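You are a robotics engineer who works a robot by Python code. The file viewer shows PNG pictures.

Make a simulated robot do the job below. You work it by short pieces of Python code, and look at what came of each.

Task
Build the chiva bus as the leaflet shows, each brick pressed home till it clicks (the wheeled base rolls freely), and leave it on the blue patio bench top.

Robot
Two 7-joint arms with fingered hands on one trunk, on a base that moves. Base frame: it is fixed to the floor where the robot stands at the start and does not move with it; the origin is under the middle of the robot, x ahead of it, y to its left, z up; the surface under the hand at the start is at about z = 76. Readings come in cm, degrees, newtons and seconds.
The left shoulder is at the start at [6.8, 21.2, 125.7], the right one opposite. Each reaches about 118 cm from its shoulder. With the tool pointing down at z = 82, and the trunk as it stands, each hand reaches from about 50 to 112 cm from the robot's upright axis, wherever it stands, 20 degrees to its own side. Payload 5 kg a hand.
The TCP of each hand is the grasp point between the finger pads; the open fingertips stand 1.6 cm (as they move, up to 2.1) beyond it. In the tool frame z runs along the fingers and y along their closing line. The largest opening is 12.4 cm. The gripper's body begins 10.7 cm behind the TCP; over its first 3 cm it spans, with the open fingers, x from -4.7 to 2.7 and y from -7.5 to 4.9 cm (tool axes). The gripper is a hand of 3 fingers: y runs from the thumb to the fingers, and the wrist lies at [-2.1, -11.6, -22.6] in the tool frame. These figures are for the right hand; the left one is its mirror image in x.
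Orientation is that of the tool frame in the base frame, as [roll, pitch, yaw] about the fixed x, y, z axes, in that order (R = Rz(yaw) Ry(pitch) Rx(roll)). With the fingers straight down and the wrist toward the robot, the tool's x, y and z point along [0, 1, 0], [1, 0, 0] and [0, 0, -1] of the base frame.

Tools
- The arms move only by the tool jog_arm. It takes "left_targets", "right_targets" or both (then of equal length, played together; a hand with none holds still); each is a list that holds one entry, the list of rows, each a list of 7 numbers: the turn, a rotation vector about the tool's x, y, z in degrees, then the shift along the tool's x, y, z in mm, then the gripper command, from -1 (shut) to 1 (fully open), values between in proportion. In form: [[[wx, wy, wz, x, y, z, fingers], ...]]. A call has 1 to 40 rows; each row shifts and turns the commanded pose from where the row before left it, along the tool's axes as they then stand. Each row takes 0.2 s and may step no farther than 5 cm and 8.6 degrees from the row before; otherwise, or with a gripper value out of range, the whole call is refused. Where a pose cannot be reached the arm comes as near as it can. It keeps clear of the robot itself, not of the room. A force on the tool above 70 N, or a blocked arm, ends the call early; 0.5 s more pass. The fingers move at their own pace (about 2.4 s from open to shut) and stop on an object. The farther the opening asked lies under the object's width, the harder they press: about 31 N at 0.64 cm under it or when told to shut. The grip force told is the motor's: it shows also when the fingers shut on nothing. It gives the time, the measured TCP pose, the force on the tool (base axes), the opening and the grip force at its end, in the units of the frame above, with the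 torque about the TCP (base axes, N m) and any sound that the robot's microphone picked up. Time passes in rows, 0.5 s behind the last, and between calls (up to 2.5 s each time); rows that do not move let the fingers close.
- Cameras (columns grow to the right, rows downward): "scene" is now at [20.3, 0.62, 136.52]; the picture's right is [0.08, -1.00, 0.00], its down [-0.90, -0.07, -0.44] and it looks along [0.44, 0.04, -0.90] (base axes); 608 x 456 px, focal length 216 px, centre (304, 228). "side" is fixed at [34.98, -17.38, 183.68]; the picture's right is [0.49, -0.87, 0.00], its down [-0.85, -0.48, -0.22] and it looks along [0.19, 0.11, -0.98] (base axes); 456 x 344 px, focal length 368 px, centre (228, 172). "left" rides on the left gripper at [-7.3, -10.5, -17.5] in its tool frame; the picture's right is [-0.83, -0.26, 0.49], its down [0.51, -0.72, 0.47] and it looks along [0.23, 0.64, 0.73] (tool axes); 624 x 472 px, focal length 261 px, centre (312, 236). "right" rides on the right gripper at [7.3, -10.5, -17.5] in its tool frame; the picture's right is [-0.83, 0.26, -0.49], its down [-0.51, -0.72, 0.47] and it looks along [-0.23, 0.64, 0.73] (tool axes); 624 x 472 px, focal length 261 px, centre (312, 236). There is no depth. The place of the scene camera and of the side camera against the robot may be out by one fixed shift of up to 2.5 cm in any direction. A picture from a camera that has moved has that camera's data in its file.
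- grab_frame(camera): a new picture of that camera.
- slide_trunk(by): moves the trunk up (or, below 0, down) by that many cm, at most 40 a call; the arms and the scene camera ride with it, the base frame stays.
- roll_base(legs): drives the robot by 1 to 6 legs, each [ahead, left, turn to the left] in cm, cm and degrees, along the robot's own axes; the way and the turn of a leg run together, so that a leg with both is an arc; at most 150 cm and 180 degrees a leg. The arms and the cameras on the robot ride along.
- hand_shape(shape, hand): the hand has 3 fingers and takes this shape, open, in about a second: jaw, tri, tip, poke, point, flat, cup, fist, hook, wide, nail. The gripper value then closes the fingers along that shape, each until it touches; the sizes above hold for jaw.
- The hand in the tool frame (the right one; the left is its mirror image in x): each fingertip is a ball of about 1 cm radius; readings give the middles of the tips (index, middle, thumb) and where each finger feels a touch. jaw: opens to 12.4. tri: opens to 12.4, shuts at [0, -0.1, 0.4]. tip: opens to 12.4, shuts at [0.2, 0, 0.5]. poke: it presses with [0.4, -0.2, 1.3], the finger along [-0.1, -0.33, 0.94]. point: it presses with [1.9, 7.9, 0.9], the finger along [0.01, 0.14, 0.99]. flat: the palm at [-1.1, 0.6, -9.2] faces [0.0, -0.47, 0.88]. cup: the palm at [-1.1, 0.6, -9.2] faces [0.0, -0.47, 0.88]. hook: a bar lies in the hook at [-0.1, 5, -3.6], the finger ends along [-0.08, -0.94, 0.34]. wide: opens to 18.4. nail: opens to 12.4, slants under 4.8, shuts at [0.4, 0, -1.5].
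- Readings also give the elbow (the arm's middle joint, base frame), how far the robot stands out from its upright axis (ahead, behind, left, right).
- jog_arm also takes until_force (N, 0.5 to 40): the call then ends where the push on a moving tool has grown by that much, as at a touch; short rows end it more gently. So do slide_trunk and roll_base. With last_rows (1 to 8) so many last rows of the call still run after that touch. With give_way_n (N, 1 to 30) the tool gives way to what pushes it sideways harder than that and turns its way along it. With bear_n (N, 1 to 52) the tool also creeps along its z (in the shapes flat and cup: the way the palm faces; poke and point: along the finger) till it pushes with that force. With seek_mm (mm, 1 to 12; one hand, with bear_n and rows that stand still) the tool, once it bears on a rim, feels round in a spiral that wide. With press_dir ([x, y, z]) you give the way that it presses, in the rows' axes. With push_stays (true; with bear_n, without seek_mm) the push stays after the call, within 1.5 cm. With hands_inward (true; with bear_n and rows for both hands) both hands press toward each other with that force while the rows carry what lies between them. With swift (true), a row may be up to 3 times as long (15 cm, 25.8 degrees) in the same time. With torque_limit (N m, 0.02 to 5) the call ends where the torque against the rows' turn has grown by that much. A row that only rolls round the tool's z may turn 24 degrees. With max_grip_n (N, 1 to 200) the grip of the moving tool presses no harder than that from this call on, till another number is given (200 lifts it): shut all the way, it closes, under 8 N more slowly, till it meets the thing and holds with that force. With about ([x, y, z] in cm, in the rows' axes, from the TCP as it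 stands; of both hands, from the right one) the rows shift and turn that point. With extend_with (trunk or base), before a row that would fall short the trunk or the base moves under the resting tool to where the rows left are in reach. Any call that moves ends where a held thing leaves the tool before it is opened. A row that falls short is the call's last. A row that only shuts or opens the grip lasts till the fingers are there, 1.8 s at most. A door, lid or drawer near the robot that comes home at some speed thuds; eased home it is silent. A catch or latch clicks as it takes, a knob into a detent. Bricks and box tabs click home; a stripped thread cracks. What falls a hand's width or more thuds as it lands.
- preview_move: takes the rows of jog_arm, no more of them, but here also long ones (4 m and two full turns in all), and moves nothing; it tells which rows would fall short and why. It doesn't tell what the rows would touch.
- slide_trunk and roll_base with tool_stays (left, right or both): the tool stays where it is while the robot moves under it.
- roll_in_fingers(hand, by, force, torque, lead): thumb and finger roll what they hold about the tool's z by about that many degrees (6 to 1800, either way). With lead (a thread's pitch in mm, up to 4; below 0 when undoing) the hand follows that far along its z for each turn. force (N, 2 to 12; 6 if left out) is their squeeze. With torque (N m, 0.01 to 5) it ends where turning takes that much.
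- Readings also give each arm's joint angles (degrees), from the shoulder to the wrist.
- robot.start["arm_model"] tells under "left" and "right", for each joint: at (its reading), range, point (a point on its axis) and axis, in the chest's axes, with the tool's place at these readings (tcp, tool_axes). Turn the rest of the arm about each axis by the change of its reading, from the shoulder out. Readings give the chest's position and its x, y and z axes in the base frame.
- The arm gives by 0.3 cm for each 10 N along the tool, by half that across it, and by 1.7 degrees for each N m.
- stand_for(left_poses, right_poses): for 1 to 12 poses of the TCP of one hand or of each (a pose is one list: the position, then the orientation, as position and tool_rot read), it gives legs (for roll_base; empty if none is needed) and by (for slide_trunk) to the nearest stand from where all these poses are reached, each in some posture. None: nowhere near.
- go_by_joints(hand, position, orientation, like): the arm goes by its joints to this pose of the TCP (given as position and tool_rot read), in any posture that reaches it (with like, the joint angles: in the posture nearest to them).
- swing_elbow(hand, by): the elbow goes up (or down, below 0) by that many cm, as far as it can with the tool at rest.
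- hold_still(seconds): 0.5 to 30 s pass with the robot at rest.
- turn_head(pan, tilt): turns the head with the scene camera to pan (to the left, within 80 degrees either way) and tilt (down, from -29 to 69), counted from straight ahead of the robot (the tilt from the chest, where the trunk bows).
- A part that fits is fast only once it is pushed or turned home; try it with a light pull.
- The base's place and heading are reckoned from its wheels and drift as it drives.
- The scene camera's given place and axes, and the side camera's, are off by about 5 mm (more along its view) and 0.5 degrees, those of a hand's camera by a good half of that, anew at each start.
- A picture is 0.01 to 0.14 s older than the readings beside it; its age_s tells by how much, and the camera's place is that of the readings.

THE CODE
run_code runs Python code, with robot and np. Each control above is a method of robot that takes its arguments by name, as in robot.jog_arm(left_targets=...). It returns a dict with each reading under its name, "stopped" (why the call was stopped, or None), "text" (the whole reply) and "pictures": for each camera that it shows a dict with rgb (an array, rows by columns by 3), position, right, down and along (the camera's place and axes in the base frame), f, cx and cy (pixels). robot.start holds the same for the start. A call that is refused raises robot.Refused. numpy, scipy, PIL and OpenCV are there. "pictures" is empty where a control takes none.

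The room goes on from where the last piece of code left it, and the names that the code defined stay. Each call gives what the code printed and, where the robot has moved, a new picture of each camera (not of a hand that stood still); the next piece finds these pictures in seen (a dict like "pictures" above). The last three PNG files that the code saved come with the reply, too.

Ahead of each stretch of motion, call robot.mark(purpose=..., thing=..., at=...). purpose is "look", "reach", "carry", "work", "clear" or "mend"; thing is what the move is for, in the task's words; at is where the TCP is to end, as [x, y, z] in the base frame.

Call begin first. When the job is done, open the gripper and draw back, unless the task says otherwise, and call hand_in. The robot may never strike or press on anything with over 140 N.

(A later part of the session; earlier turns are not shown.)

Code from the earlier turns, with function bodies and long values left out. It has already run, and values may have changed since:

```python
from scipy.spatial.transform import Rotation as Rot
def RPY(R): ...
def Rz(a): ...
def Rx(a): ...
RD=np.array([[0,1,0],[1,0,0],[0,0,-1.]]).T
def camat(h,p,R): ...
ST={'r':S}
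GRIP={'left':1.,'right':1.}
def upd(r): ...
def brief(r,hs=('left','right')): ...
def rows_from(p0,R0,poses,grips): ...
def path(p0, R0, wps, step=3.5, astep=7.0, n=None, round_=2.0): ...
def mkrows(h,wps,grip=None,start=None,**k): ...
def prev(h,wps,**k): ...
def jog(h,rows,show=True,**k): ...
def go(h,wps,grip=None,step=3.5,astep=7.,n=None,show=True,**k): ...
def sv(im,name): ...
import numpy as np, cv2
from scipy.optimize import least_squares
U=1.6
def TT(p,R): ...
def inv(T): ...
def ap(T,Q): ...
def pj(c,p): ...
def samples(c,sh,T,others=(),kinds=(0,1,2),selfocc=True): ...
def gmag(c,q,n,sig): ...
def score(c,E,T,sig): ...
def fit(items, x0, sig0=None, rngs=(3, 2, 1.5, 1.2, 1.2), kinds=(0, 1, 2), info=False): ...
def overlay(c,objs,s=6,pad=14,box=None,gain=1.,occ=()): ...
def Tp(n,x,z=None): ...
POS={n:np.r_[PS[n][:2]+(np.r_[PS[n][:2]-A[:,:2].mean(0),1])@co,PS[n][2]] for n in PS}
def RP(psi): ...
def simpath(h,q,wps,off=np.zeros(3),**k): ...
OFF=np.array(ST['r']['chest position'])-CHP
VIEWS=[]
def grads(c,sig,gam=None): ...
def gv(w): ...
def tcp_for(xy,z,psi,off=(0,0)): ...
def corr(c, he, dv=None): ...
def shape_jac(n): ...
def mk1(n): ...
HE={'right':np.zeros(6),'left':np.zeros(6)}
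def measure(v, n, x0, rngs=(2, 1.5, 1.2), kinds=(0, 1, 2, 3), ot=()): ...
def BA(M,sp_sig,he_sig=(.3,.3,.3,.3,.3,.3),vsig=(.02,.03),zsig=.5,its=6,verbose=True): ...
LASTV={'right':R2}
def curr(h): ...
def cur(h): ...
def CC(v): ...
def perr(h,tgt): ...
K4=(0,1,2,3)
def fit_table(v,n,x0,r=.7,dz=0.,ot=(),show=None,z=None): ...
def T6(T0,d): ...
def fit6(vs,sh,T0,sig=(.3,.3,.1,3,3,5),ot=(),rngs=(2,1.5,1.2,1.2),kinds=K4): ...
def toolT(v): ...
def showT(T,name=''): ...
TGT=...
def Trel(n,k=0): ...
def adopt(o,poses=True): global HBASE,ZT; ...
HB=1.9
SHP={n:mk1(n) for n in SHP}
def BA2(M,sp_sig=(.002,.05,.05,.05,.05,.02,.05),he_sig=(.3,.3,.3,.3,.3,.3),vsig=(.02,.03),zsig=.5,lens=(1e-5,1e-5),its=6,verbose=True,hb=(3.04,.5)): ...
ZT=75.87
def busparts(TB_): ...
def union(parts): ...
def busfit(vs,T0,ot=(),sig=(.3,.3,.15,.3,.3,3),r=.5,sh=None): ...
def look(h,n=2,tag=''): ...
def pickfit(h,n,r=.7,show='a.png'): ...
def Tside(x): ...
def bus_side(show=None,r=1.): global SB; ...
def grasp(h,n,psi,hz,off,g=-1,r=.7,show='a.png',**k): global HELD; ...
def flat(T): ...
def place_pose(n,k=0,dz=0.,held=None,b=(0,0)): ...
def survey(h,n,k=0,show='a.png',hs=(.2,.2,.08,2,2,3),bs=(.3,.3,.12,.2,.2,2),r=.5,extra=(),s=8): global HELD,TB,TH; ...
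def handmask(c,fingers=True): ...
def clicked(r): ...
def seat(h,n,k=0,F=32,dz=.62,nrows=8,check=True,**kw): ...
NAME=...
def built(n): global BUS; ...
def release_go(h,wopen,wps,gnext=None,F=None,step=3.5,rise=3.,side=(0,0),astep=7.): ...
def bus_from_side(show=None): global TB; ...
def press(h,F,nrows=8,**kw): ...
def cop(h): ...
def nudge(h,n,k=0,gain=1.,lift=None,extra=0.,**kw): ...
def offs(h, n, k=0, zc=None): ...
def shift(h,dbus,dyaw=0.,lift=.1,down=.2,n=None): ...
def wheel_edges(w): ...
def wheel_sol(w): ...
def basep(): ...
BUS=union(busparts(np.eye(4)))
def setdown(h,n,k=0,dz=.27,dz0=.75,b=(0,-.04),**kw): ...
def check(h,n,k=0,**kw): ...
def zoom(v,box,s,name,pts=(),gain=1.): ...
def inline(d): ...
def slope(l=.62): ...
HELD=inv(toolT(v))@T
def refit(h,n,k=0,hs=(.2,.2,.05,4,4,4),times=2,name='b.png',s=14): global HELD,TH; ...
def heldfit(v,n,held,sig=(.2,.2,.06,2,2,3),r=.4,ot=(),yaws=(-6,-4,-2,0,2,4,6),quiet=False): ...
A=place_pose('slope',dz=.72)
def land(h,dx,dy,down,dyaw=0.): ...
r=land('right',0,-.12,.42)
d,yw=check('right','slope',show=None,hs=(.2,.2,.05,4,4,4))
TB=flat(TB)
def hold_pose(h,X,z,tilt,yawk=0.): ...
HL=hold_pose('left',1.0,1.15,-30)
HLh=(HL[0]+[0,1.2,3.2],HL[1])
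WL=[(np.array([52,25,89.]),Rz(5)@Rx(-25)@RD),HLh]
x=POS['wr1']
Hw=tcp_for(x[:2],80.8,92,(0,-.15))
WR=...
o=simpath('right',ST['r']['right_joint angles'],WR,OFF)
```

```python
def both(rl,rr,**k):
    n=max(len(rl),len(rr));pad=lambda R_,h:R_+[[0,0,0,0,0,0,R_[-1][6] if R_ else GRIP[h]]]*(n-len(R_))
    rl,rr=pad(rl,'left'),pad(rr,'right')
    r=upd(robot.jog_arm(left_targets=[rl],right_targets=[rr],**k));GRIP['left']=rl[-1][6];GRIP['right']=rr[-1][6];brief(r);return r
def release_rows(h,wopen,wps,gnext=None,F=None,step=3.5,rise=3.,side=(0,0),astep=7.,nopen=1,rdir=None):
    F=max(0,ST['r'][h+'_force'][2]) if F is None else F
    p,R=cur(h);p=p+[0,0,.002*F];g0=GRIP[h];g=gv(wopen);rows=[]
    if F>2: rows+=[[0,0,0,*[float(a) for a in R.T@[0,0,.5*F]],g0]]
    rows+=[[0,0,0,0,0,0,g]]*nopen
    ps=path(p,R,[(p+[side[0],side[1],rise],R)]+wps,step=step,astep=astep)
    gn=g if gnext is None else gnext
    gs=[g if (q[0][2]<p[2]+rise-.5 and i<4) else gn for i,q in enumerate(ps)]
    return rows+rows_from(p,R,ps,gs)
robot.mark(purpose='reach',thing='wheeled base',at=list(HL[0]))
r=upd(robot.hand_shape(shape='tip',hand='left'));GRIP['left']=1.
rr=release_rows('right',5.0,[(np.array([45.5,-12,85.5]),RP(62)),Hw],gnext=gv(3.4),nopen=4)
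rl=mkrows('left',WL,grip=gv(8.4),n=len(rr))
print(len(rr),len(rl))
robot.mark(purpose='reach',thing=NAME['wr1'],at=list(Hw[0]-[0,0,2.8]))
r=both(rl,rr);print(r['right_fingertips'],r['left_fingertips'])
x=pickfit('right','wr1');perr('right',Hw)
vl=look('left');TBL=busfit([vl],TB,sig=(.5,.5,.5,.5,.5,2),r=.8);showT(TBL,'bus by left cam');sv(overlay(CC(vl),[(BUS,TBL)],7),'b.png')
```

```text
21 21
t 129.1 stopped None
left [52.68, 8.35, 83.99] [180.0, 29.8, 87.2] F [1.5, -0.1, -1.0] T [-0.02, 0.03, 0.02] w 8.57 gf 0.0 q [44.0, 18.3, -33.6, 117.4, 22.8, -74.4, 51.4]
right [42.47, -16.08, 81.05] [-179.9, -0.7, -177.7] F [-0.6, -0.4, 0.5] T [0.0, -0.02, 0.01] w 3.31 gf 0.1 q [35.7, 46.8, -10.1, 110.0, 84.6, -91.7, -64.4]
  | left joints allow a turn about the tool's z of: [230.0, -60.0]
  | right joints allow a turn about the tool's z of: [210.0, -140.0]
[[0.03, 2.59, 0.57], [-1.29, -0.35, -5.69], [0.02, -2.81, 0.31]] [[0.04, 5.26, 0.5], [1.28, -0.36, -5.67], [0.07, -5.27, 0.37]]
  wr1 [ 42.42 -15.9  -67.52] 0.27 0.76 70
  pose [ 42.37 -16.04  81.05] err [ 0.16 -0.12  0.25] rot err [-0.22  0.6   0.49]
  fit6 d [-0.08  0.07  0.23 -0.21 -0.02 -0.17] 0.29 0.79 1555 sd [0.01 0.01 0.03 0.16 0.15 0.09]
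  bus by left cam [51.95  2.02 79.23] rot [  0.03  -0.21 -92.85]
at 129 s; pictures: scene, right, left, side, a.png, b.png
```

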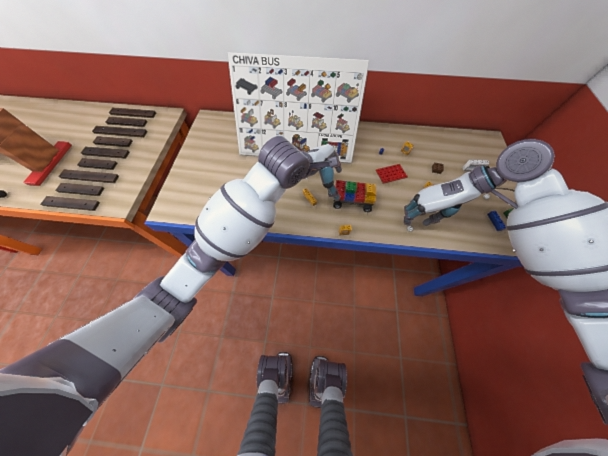

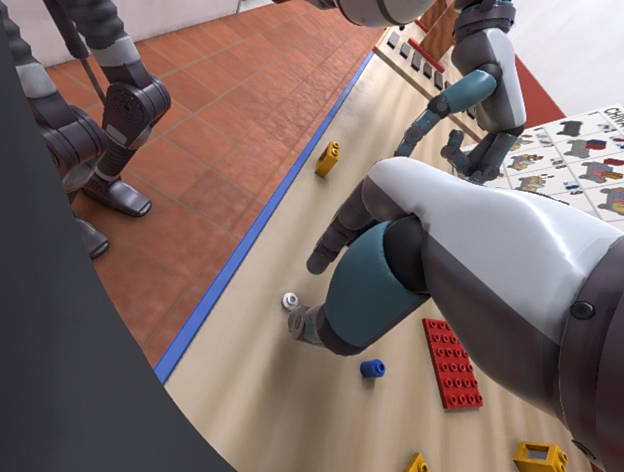

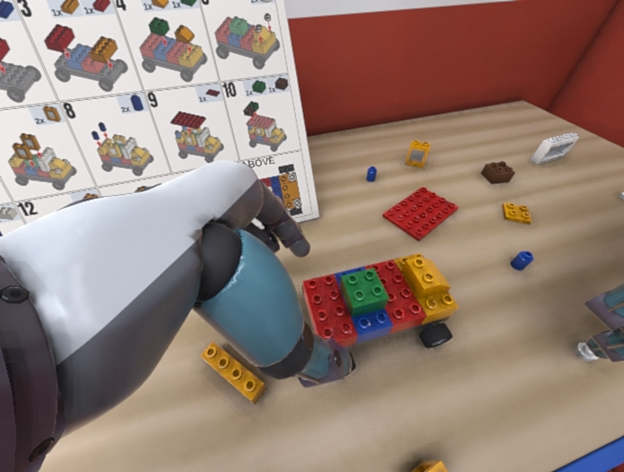

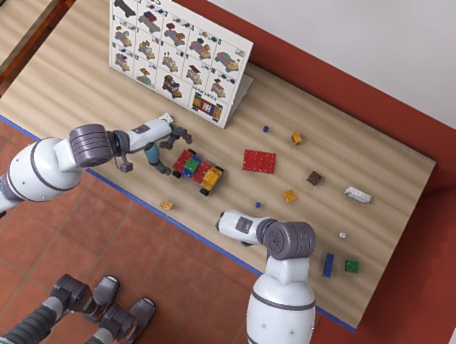

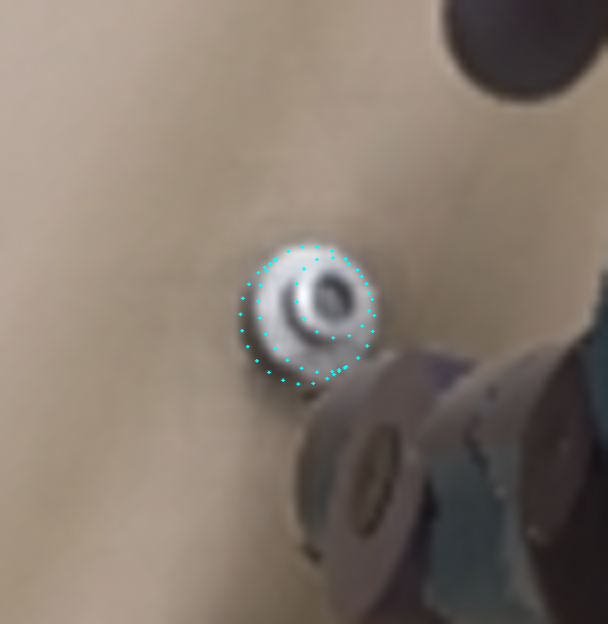

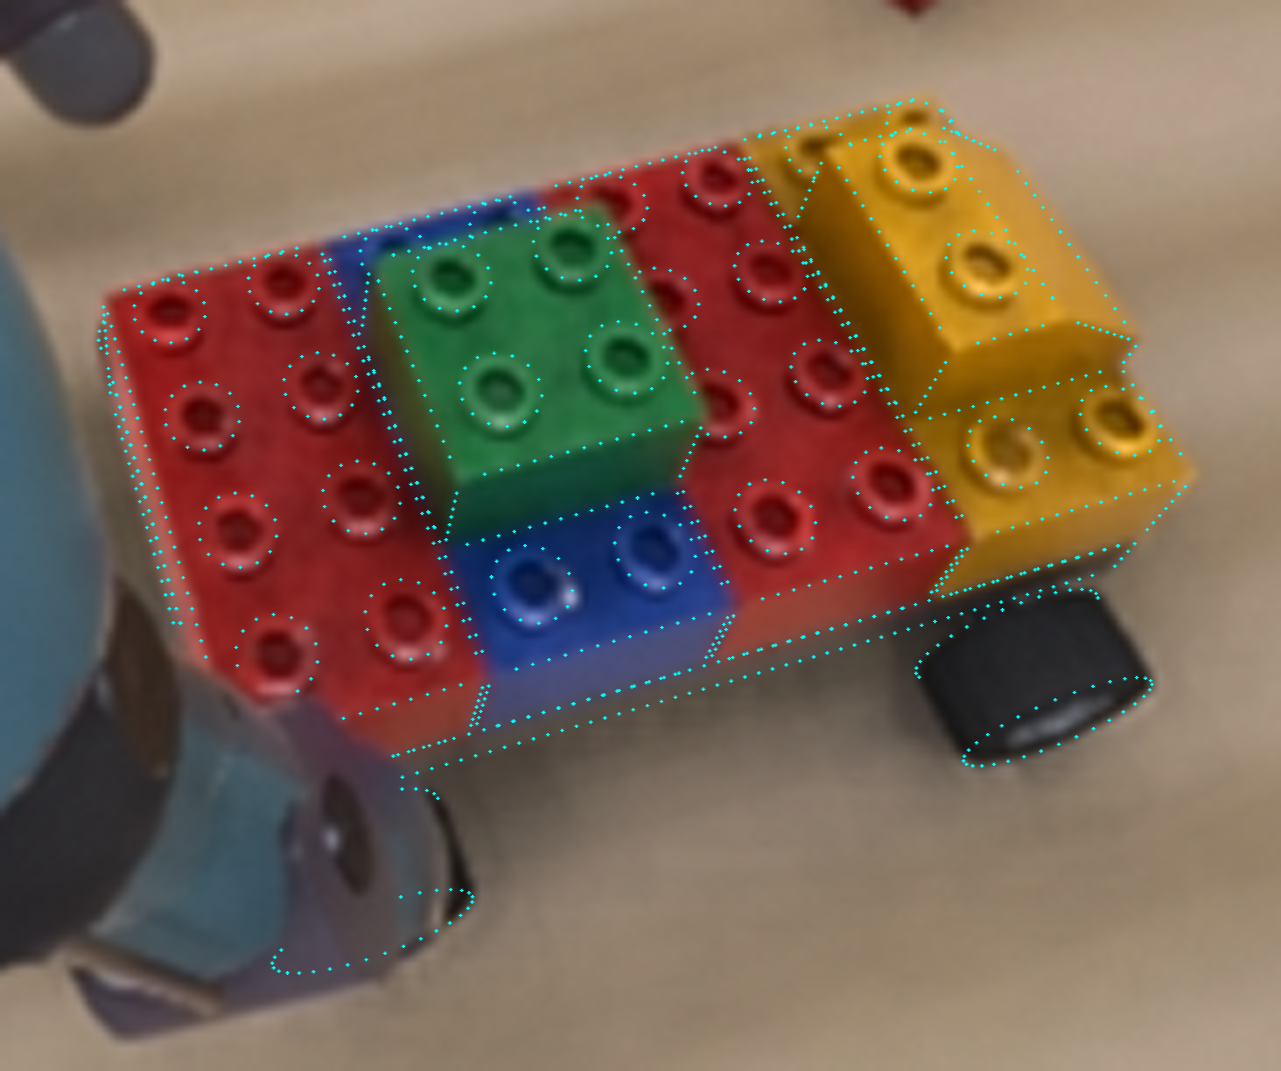

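```python
def tipcircle(v,i=0):
    cc=camat(v['hand'],np.zeros(3),np.eye(3));cc=corr({**cc,'tool':(np.zeros(3),np.eye(3))},HE[v['hand']])
    p=v['tips'][i];q=pj(cc,p);dist=(p-cc['position'])@cc['along'];r0=.9*261.1/dist
    x=np.array([*q,r0]);a=np.radians(np.arange(60,215,6) if v['hand']=='right' else np.arange(-35,120,6));n=np.c_[np.cos(a),np.sin(a)]
    for rng in(5,2.5,1.5):
        s=np.arange(-rng,rng+.01,.1);g=gmag(v,x[:2]+(x[2]+s)[None,:,None]*n[:,None],np.repeat(n[:,None],len(s),1),.7)
        e=x[:2]+(x[2]+s[g.argmax(1)])[:,None]*n
        x=least_squares(lambda y:np.linalg.norm(e-y[:2],axis=1)-y[2],x,loss='cauchy',f_scale=.4).x
    return x[:2]-q,x[2]*dist/261.1,dist
for v in VIEWS:
    if v['tag'].endswith('hover') and v['hand']=='right':
        grads(v,.7);d,r_,dist=tipcircle(v);print(v['tag'],v['tips'][0],d,round(r_,2))
print('left',tipcircle(vl))
cc=camat('right',np.zeros(3),np.eye(3));p=np.array([0,3.6,.5]);print('px per cm of point shift',[(pj(cc,p+e*.01)-pj(cc,p))*100 for e in np.eye(3)])
cc=camat('left',np.zeros(3),np.eye(3));p=np.array([0,5.2,.5]);print('px per cm of point shift',[(pj(cc,p+e*.01)-pj(cc,p))*100 for e in np.eye(3)])
```

```text
red1 hover [0.8  5.21 0.53] [-0.81  2.89] 0.88
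blue24 hover [0.86 5.12 0.45] [-0.42  3.31] 0.87
yel24 hover [0.87 5.12 0.54] [-0.04  2.42] 0.89
red2 hover [0.9  5.28 0.51] [-1.09  4.42] 0.81
green1 hover [0.82 3.59 0.46] [-0.55  2.66] 0.87
slope hover [-0.03  3.58  0.49] [-0.9   2.34] 0.89
wr1 hover [0.03 2.59 0.57] [-0.84  1.73] 0.9
left (array([3.32, 2.9 ]), np.float64(0.8943366879086926), np.float64(24.960058565823687))
px per cm of point shift [array([-8.99, -5.3 ]), array([ 2.57, -8.47]), array([-5.66,  4.51])]
px per cm of point shift [array([-8.58,  5.22]), array([-2.39, -7.79]), array([5.54, 4.68])]
at 129 s; pictures: none, as the robot has not moved
```

```python
HE['left']=np.array([.2,.13,-.08,0,0,0.])
_hm2=handmask
def handmask(c,fingers=True):
    m=_hm2(c,fingers)
    if c['hand']=='left': m=cv2.dilate(m,np.ones((5,9),np.uint8),anchor=(8,4))
    return m
def pinch_pose(xy,hc,psi,pitch=0.,off=(0,-.3)):
    R=RP(psi)@Rx(-pitch);return np.array([xy[0],xy[1],ZT+hc])-R@[off[0],off[1],.62],R
Gw=pinch_pose(POS['wr1'][:2],1.36,92,4.)
c_=ap(TB,[-4.8,0,1.2])+[.17,.05,.17];HL=(c_-HL[1]@[0,-.1,.42],HL[1]);print(HL[0])
rl=mkrows('left',[HL],n=4);rr=mkrows('right',[Gw],n=4)
robot.mark(purpose='reach',thing='wheeled base',at=list(HL[0]))
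r=both(rl,rr)
r=jog('left',[[0,0,0,0,0,0,-1]],max_grip_n=8)
v=look('right',tag='wr1 low');perr('right',Gw);v['mask']=handmask(v,False);x=fit_table(v,'wr1',POS['wr1'],r=.4,show='a.png')
showT(inv(toolT(v))@Tp('wr1',x),'piece in tool')
for n in('roof','win1'):
    xx=fit_table(v,n,POS[n],r=.6);T=fit6([v],SHP[n],Tp(n,xx),(.5,.5,.5,.01,.01,3));showT(T,n)
```

```text
[52.53  7.25 80.73]
t 130.1 stopped None
left [52.45, 7.21, 80.69] [180.0, 30.4, 87.3] F [-0.9, -0.1, -0.3] T [-0.06, -0.01, -0.01] w 8.57 gf 0.2 q [42.0, 17.4, -34.6, 114.8, 21.0, -70.4, 50.8]
right [42.34, -15.62, 77.92] [176.1, 0.2, -178.2] F [-0.1, -0.7, 1.8] T [-0.07, 0.03, -0.02] w 3.32 gf 0.0 q [32.6, 45.3, -9.0, 107.1, 85.8, -88.5, -69.2]
  | right_touch: [-, -, [0.55, -3.19, 1.64]]
  | left joints allow a turn about the tool's z of: [230.0, -60.0]
  | right joints allow a turn about the tool's z of: [210.0, -140.0]
t 132.0 stopped None
left [52.37, 7.15, 80.54] [180.0, 30.3, 87.3] F [0.8, -0.3, 0.8] T [0.01, 0.03, -0.02] w 5.88 gf 7.9 q [41.9, 17.4, -34.6, 114.8, 20.9, -70.3, 50.8]
  | left_touch: [[-0.04, 3.05, 0.59], -, [0.0, -3.15, 0.31]]
  | right_touch: [-, -, [0.47, -3.16, 1.61]]
  | left joints allow a turn about the tool's z of: [230.0, -60.0]
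  pose [ 42.27 -15.67  77.82] err [-0.14 -0.03 -0.05] rot err [-0.37 -0.24  0.05]
  wr1 [ 42.38 -15.84 -66.73] 0.29 0.71 68
  piece in tool [-0.09 -0.3   1.94] rot [ 178.48    3.3  -111.26]
  roof [ 64.2  -12.06 -68.37] 0.28 0.85 332
  fit6 d [-0.1  -0.04  0.07 -0.    0.   -0.06] 0.27 0.86 327 sd [0.16 0.07 0.1  0.01 0.01 0.31]
  roof [ 64.1  -12.1   75.94] rot [ -0.    -0.   -68.43]
  win1 [ 39.21   4.61 -81.14] 0.3 0.75 150
  fit6 d [ 0.01  0.07 -0.04  0.   -0.    0.07] 0.3 0.76 150 sd [0.04 0.33 0.15 0.01 0.01 0.98]
  win1 [39.21  4.68 75.83] rot [  0.    -0.   -81.07]
at 132 s; pictures: scene, right, left, side, a.png
```

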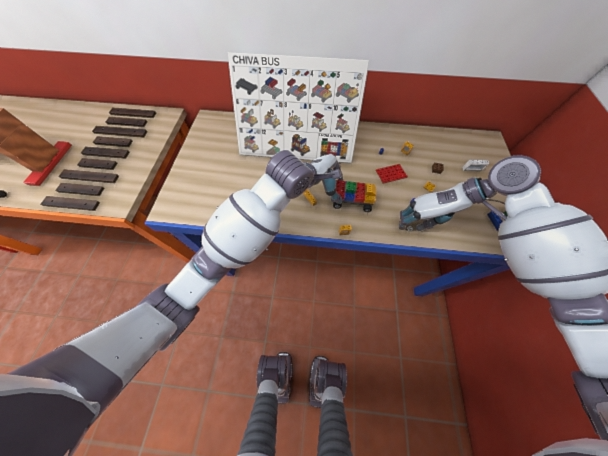

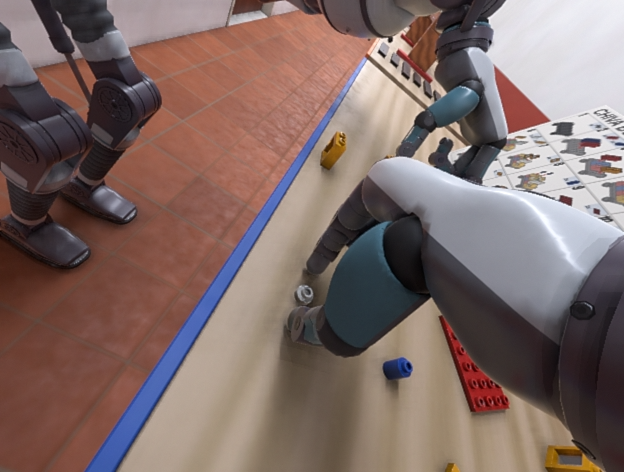

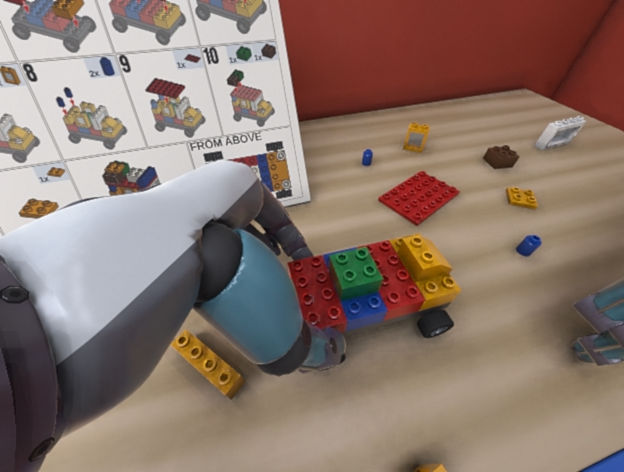

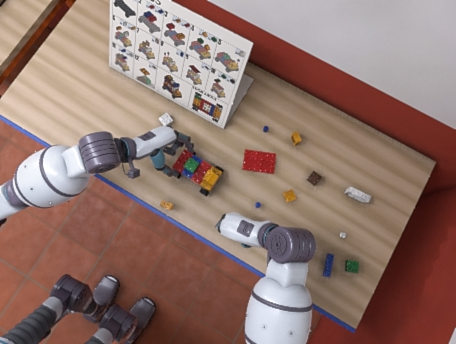

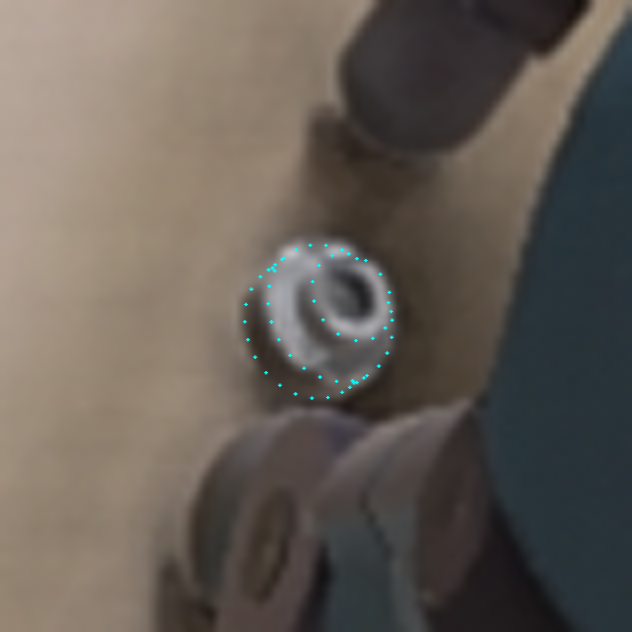

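```python
robot.mark(purpose='reach',thing=NAME['wr1'],at=[42.3,-15.65,77.87])
POS['wr1']=x
r=jog('right',[[0,0,0,0,0,-.4,-1],[0,0,0,0,0,0,-1]],max_grip_n=6);print(r['right_fingertips'])
v=look('right',tag='wr1 grip');v['mask']=handmask(v,False);x=fit_table(v,'wr1',POS['wr1'],r=.3)
HELD=inv(toolT(v))@Tp('wr1',x);showT(HELD,'piece in tool');TH=Tp('wr1',x)
q=pj(CC(v),TH[:3,3]);box=(int(q[0]-25),int(q[1]-30),int(q[0]+25),int(q[1]+25))
sv(np.hstack([overlay(CC(v),[(SHP['wr1'],TH)],16,box=box),zoom(v,box,16,None)]),'a.png')
```

```text
t 134.0 stopped None
right [42.32, -15.6, 77.97] [176.3, 0.2, -178.1] F [-1.3, 0.4, 2.1] T [-0.01, 0.03, -0.01] w 0.09 gf 3.2 q [32.7, 45.3, -9.1, 107.2, 85.7, -88.5, -69.1]
  | left_touch: [[-0.02, 3.07, 0.45], -, [0.03, -3.21, 0.28]]
  | right_touch: [[0.12, 0.35, 1.04], -, [0.0, -0.8, 0.94]]
  | right joints allow a turn about the tool's z of: [210.0, -140.0]
[[0.29, 0.81, 0.61], [-1.25, -0.36, -6.23], [0.11, -1.47, 0.4]]
  wr1 [ 42.42 -15.9  -66.73] 0.33 0.62 26
  piece in tool [-0.1  -0.34  2.03] rot [ 178.36    3.39 -111.36]
at 134 s; pictures: scene, right, side, a.png
```

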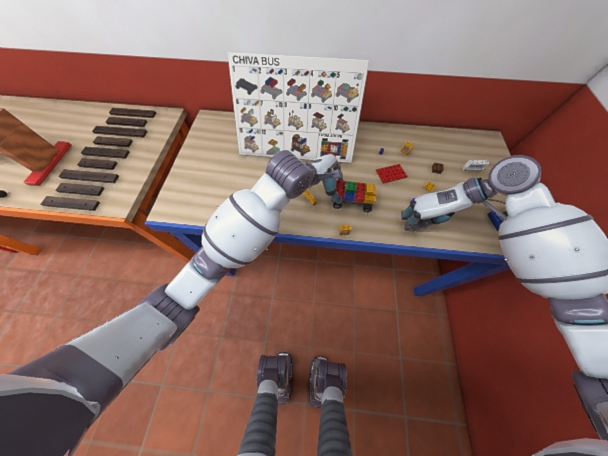

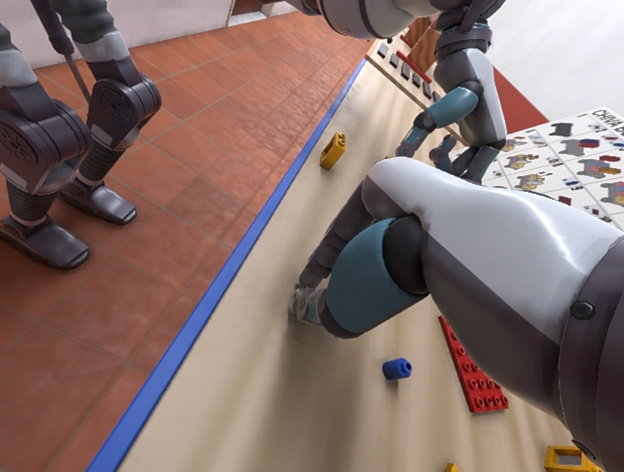

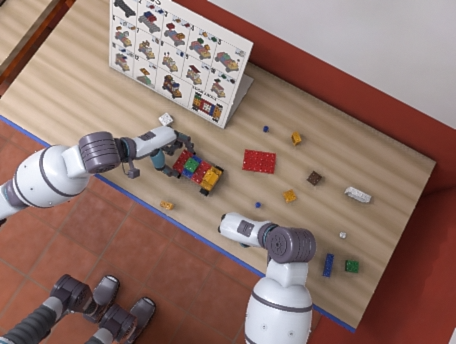

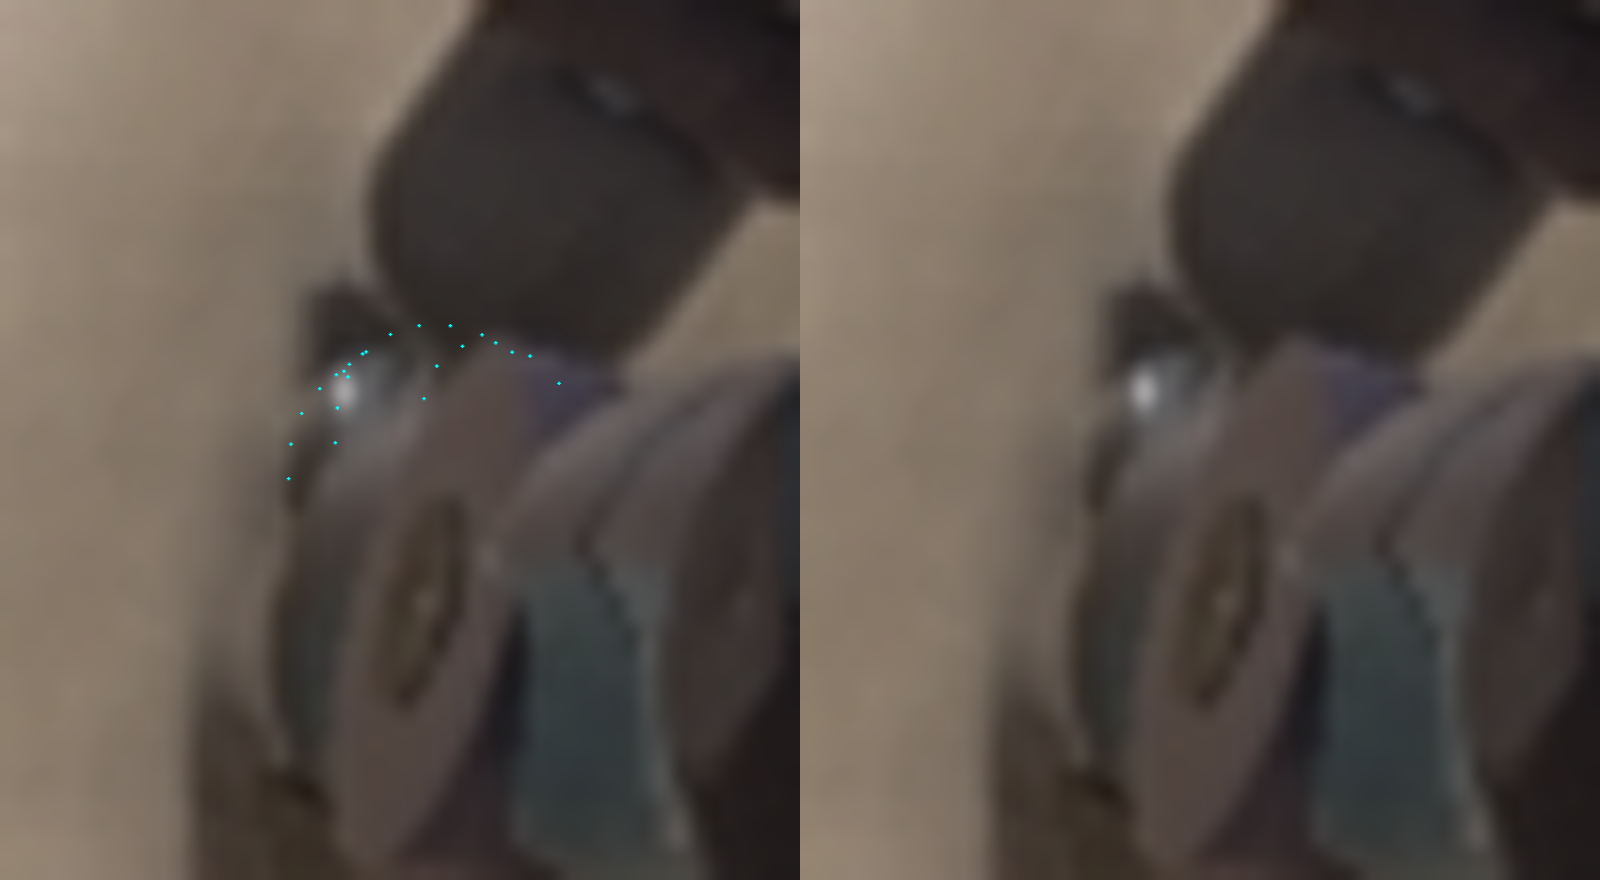

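```python
vl=look('left');TBL=busfit([vl],TB,sig=(.5,.5,.5,.5,.5,2),r=.6);showT(TBL,'bus by left cam')
TB=TT([TBL[0,3],TBL[1,3],78.99],flat(TBL)[:3,:3])
HELD=TT([-.09,-.33,2.0],HELD[:3,:3])
def round_pose(n,psi,dz=0.,b=(0,0)):
    # tool pose that puts a held round piece upright over its seat, closing line at psi
    Rp=HELD[:3,:3];zt=Rp[:,2];R0=RP(psi);w=np.cross(R0@zt,[0,0,1]);R=Rot.from_rotvec(w).as_matrix()@R0
    c=ap(flat(TB)@Trel(n),[b[0],b[1],dz]);return c-R@HELD[:3,3],R
TGT['wr1']=(7.5,.5,HB);TGT['wr2']=(7.5,3.5,HB)
H=round_pose('wr1',100,dz=1.2);p,R=cur('right');print(H[0],RPY(H[1]))
robot.mark(purpose='carry',thing=NAME['wr1'],at=list(round_pose('wr1',100)[0]))
ps=[(p+[0,0,.5],R),(p+[0,0,1.4],R)]+path(p+[0,0,1.4],R,[(p+[.5,1,4.5],R),(H[0]+[-1.2,-2.5,1.2],H[1]),H],step=2.6)
r=jog('right',rows_from(p,R,ps,[-1]*len(ps)));print(r['right_fingertips'])
v=look('right',n=4,tag='wr1 over');vl=look('left',n=4);perr('right',H)
TH=toolT(v)@HELD
def crop(v,P_,w=26,s=16,objs=None,gain=1.3):
    q=pj(CC(v),P_);box=(int(q[0]-w),int(q[1]-w),int(q[0]+w),int(q[1]+w));m=v['mask'];v['mask']=None
    a=overlay(CC(v),objs,s,box=box,gain=gain);v['mask']=m
    return np.hstack([a,zoom(v,box,s,None,gain=gain)])
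sv(crop(v,TH[:3,3],objs=[(SHP['wr1'],TH)]),'a.png');sv(crop(vl,TH[:3,3],objs=[(SHP['wr1'],TH)]),'b.png')
```

```text
fit6 d [-0.03  0.07  0.12 -0.01 -0.07 -0.06] 0.27 0.81 1266 sd [0.01 0.02 0.03 0.17 0.14 0.1 ]
  bus by left cam [52.04  2.22 79.12] rot [  0.07  -0.01 -92.74]
[49.24 -3.08 84.11] [ 176.25    0.29 -170.01]
t 135.2 stopped stopped in row 4 (right hand): the held thing left the tool; the commanded pose is now the measured one
right [42.34, -15.57, 79.11] [176.1, 0.2, -178.2] F [-0.7, -0.5, 0.4] T [0.02, -0.02, -0.03] w 0.08 gf 5.0 q [33.0, 45.2, -8.3, 108.2, 86.0, -89.6, -67.9]
  | left_touch: [[-0.02, 3.12, 0.46], -, [-0.01, -3.2, 0.29]]
  | right joints allow a turn about the tool's z of: [210.0, -140.0]
  | stopped in row 4 (right hand): the held thing left the tool; the commanded pose is now the measured one
[[0.36, 0.53, 0.46], [-1.29, -0.39, -6.72], [0.09, -1.07, 0.32]]
  pose [ 42.28 -15.62  79.12] err [ -6.96 -12.54  -4.98] rot err [ 0.1   0.05 -8.03]
at 135 s; pictures: scene, right, side, a.png, b.png
```

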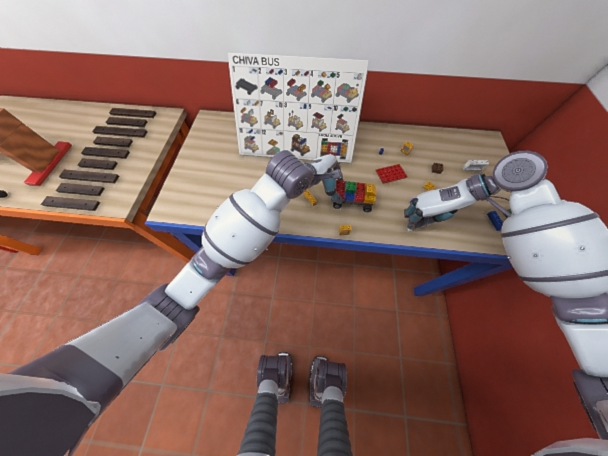

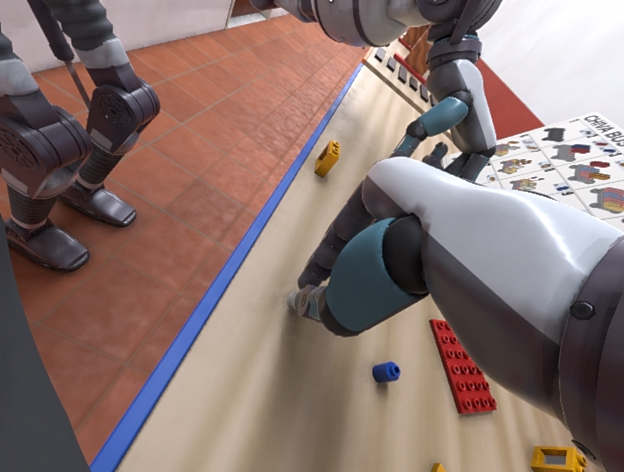

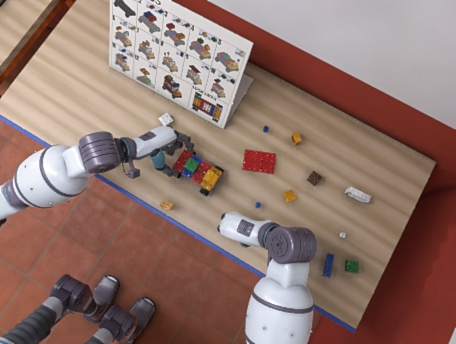

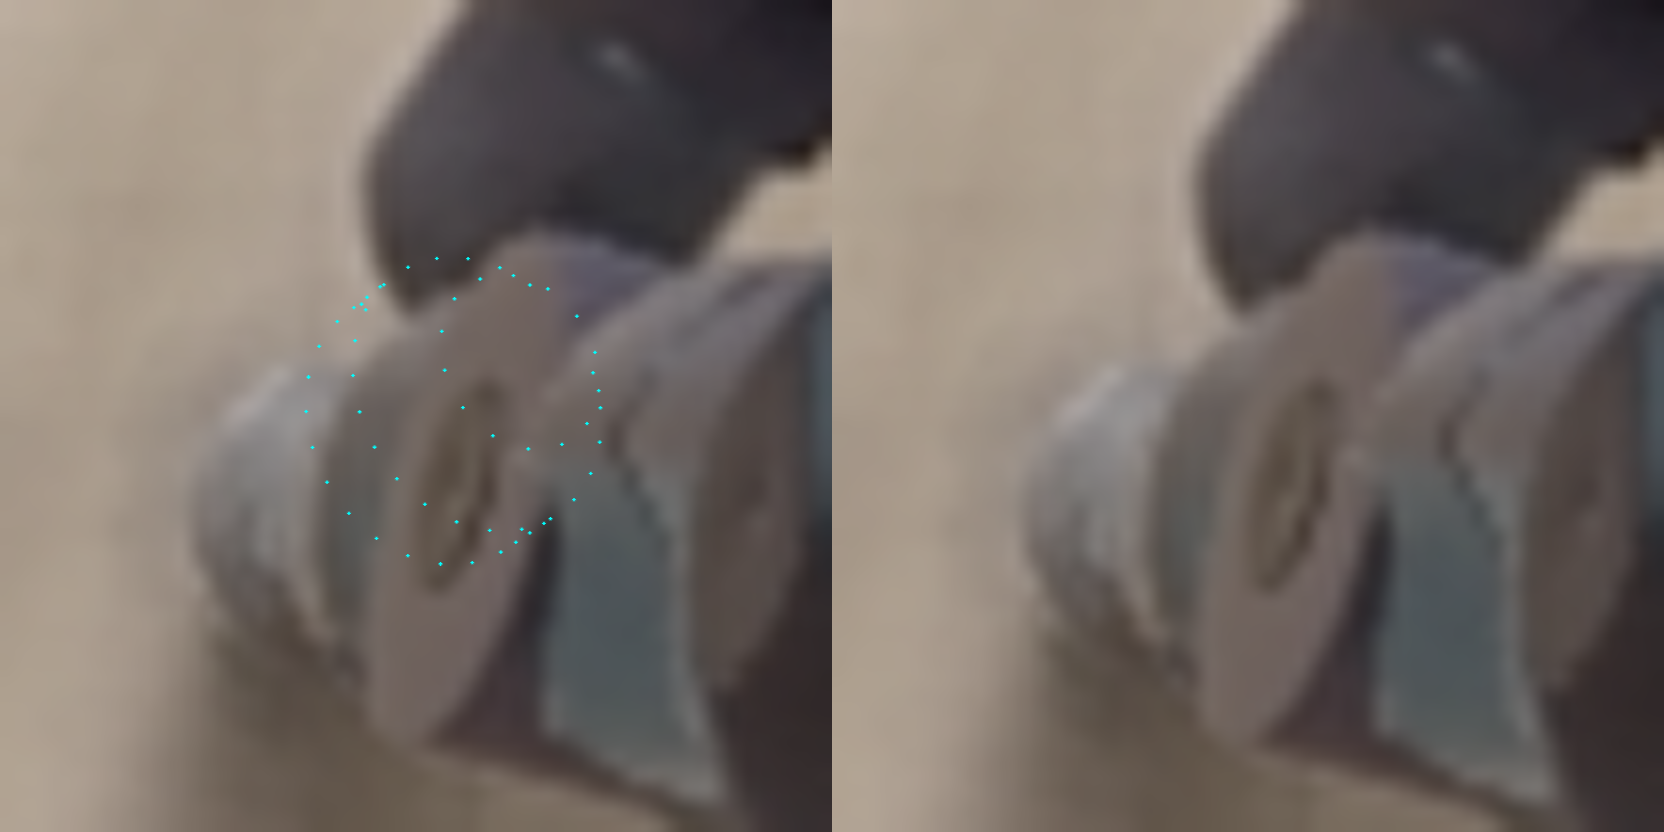

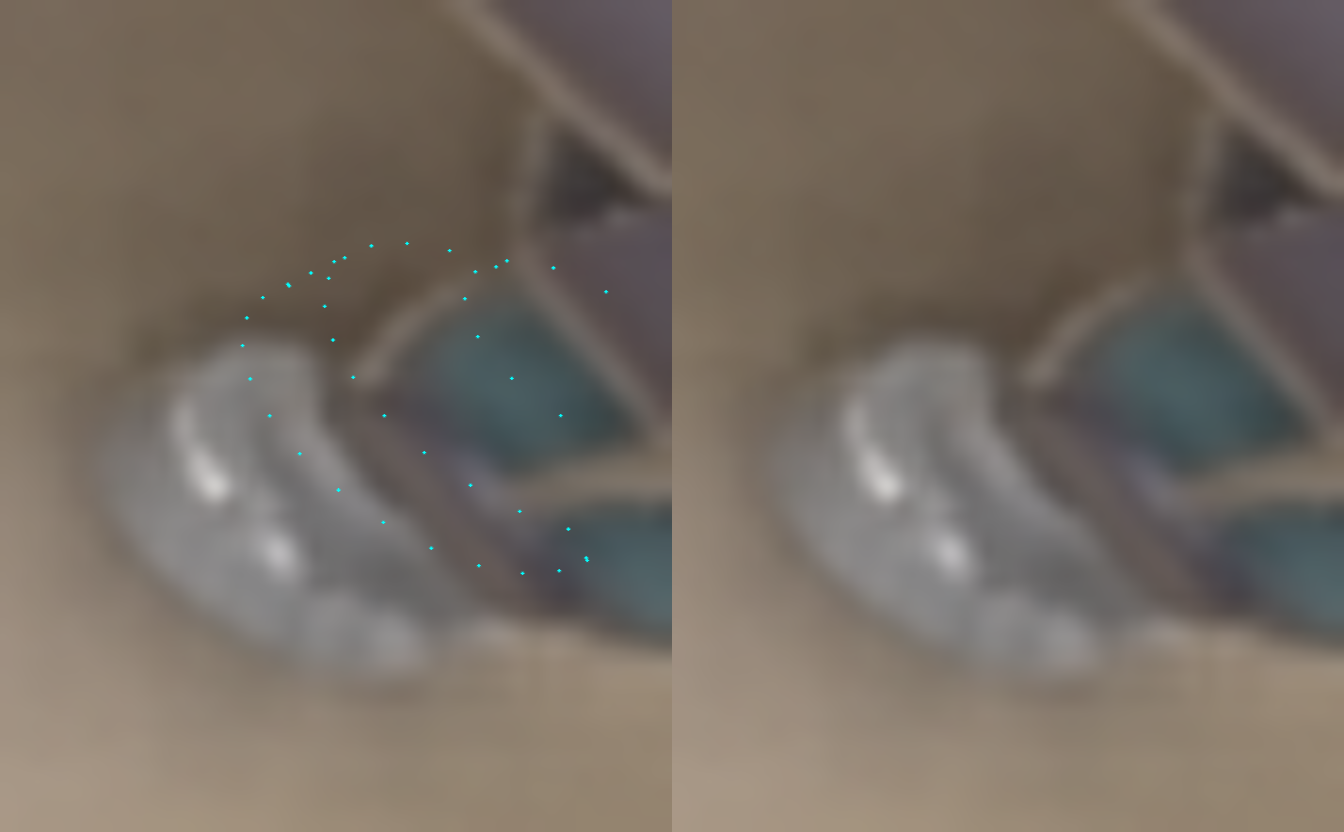

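```python
robot.mark(purpose='mend',thing=NAME['wr1'],at=[42.35,-15.75,80.2])
Hn=tcp_for(POS['wr1'][:2],80.2,92,(0.1,-.2))
r=go('right',[Hn],grip=gv(2),n=2,show=False)
r=upd(robot.hand_shape(shape='nail',hand='right'));GRIP['right']=1.
r=jog('right',[[0,0,0,0,0,0,gv(2.6)]]);print(r['right_fingertips'])
if r['right_gripper_width']>2.9: r=jog('right',[[0,0,0,0,0,0,gv(2.6)]]);print(r['right_fingertips'])
x=pickfit('right','wr1');v=LASTV['right'];vl=look('left');showT(inv(toolT(v))@Tp('wr1',x),'piece in tool')
zoom(v,(260,220,370,350),8,'b.png');zoom(vl,(500,240,624,400),7,'c.png')
```

```text
t 139.8 stopped None
right [42.58, -15.43, 80.27] [-179.7, 0.0, -178.1] F [-0.5, -0.6, 0.7] T [0.01, -0.01, -0.01] w 2.71 gf 0.1 q [35.1, 46.1, -10.2, 109.9, 83.4, -90.9, -64.7]
  | left_touch: [[0.05, 3.1, 0.46], -, [0.12, -3.19, 0.34]]
  | right joints allow a turn about the tool's z of: [210.0, -140.0]
[[0.54, 2.26, -1.5], [-1.29, -0.54, -5.67], [0.22, -2.46, -1.68]]
  wr1 [ 42.41 -15.79 -66.74] 0.26 0.9 69
  piece in tool [ 0.1  -0.27  4.46] rot [-179.96   -0.2  -111.23]
at 140 s; pictures: scene, right, side, a.png, b.png, c.png
```

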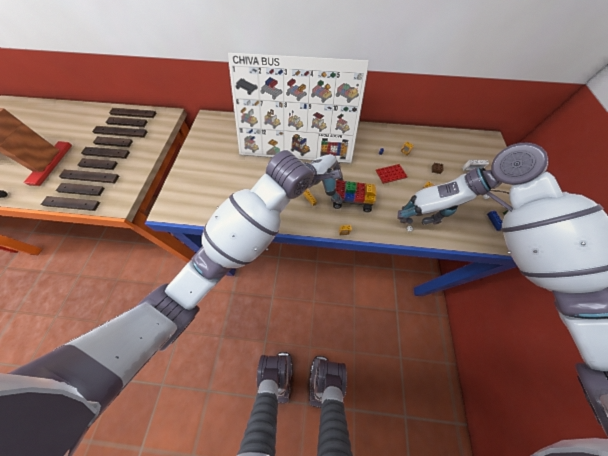

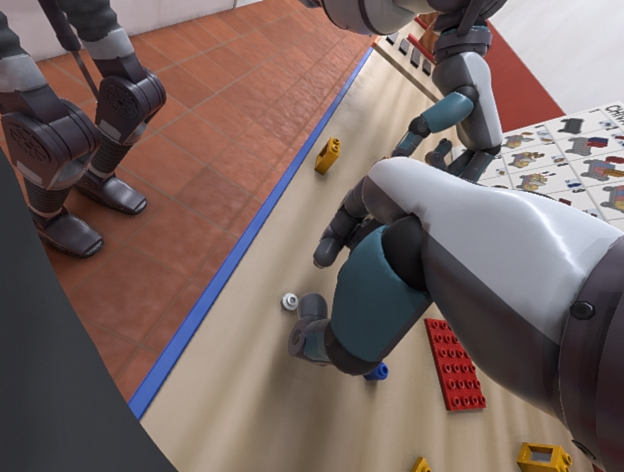

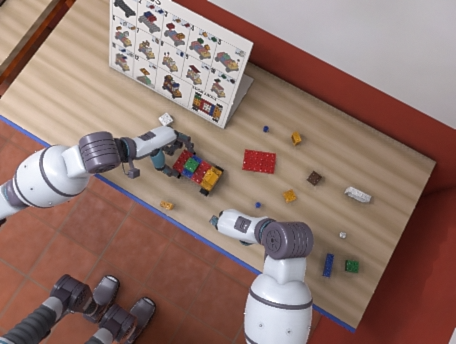

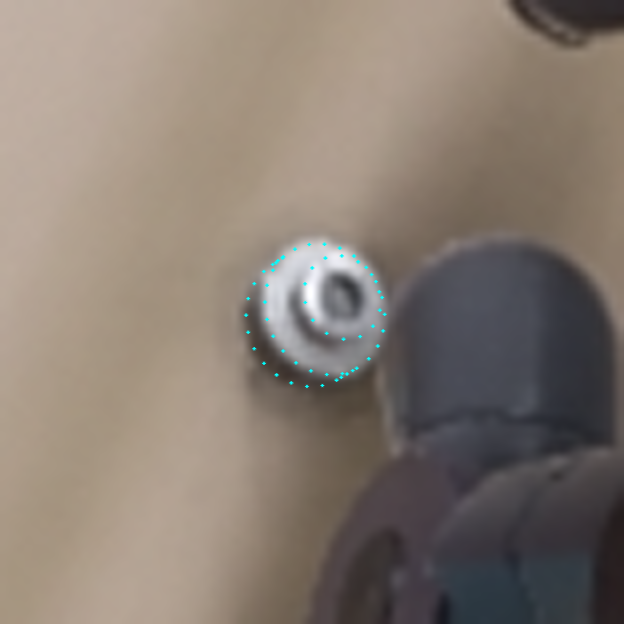

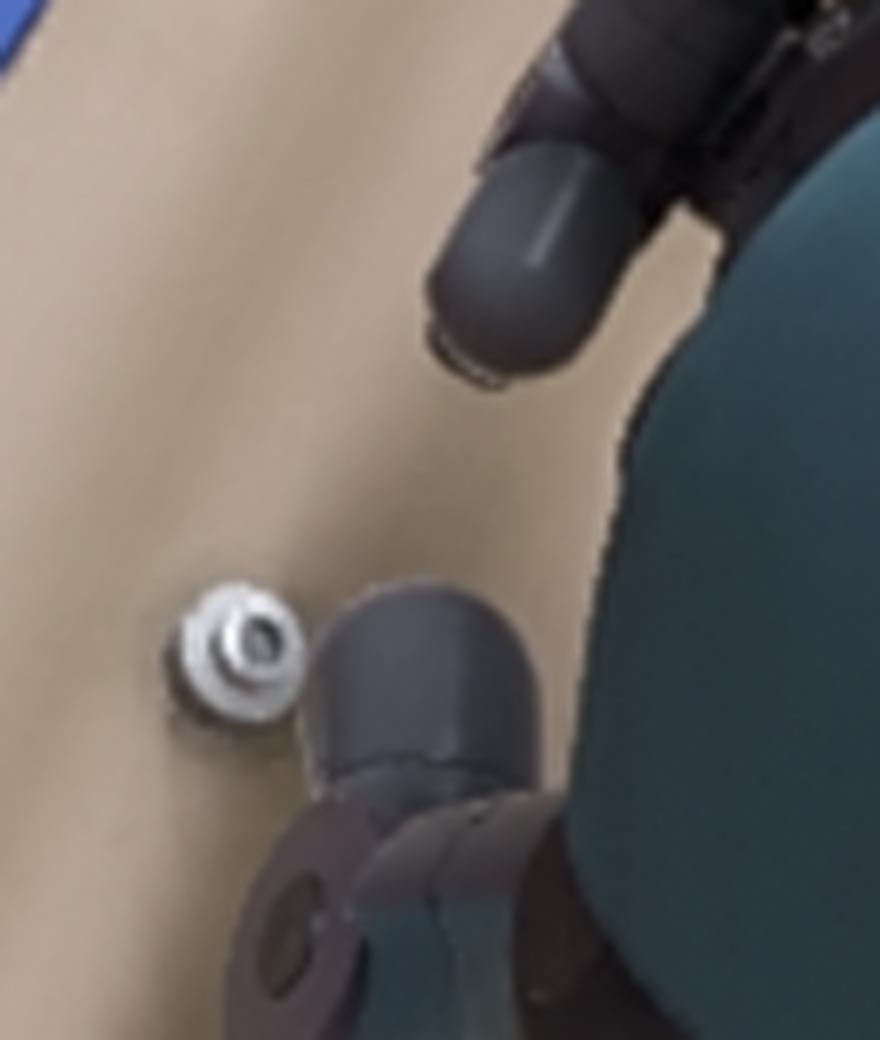

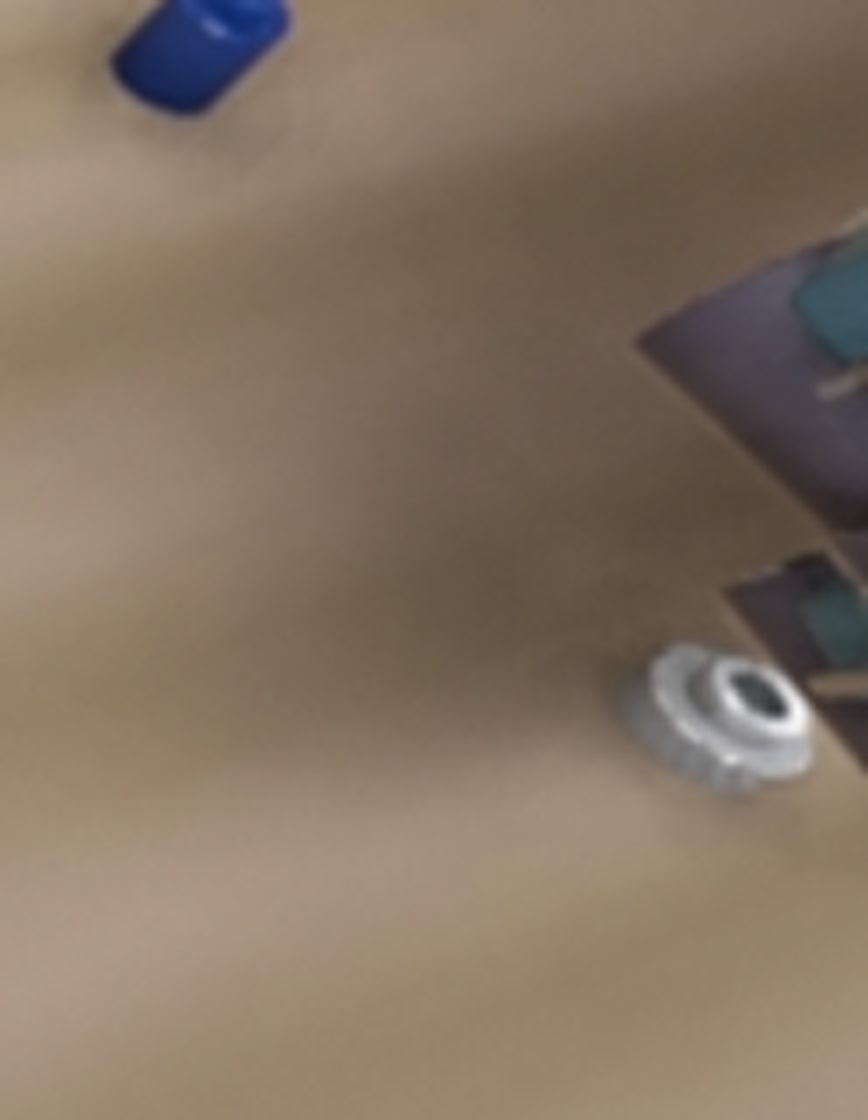

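```python
Gn=tcp_for(POS['wr1'][:2],76.25,92,(0.30,-.27))
robot.mark(purpose='reach',thing=NAME['wr1'],at=list(Gn[0]-[0,0,.6]))
r=go('right',[Gn],step=1.6)
v=look('right');v['mask']=None;x=fit_table(v,'wr1',POS['wr1'],r=.3);d=inv(toolT(v))@Tp('wr1',x);showT(d,'piece in tool')
e=(d[:2,3]-[.30,-.27])*10;e=np.where(abs(e)>.5,e,0)
r=jog('right',[[0,0,0,float(e[0]),float(e[1]),0,GRIP['right']]]+[[0,0,0,0,0,0,GRIP['right']]]*3,bear_n=3);print(r['right_fingertips'])
v=look('right');v['mask']=None;x=fit_table(v,'wr1',x,r=.3);d=inv(toolT(v))@Tp('wr1',x);showT(d,'piece in tool')
sv(crop(v,Tp('wr1',x)[:3,3],36,11,[(SHP['wr1'],Tp('wr1',x))]),'a.png');vl=look('left');zoom(vl,(540,290,624,390),10,'c.png',gain=1.3)
```

```text
t 140.9 stopped None
right [42.59, -15.67, 76.22] [-180.0, -0.3, -178.1] F [1.1, -0.9, 0.4] T [-0.03, -0.01, -0.02] w 2.7 gf 0.1 q [33.7, 44.9, -11.7, 106.8, 81.4, -88.6, -68.2]
  | left_touch: [[0.0, 3.08, 0.46], -, [-0.01, -3.23, 0.31]]
  | right joints allow a turn about the tool's z of: [210.0, -140.0]
  wr1 [ 42.28 -15.85 -66.73] 0.28 0.84 68
  piece in tool [ 0.28 -0.2   0.33] rot [-179.84   -0.03 -111.24]
t 142.2 stopped None
right [42.64, -15.62, 75.86] [-179.8, 0.0, -178.0] F [0.1, 0.7, -0.2] T [-0.01, 0.01, -0.02] w 2.7 gf 0.1 q [33.6, 44.7, -11.9, 106.6, 81.1, -88.3, -68.5]
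  | left_touch: [[0.02, 3.16, 0.58], -, [-0.07, -3.17, 0.26]]
  | right joints allow a turn about the tool's z of: [210.0, -140.0]
[[0.54, 2.26, -1.5], [-1.29, -0.54, -5.67], [0.33, -2.33, -1.53]]
  wr1 [ 42.35 -15.91 -66.69] 0.31 0.81 67
  piece in tool [ 0.27 -0.28 -0.06] rot [-179.92   -0.19 -111.3 ]
at 142 s; pictures: scene, right, side, a.png, c.png
```

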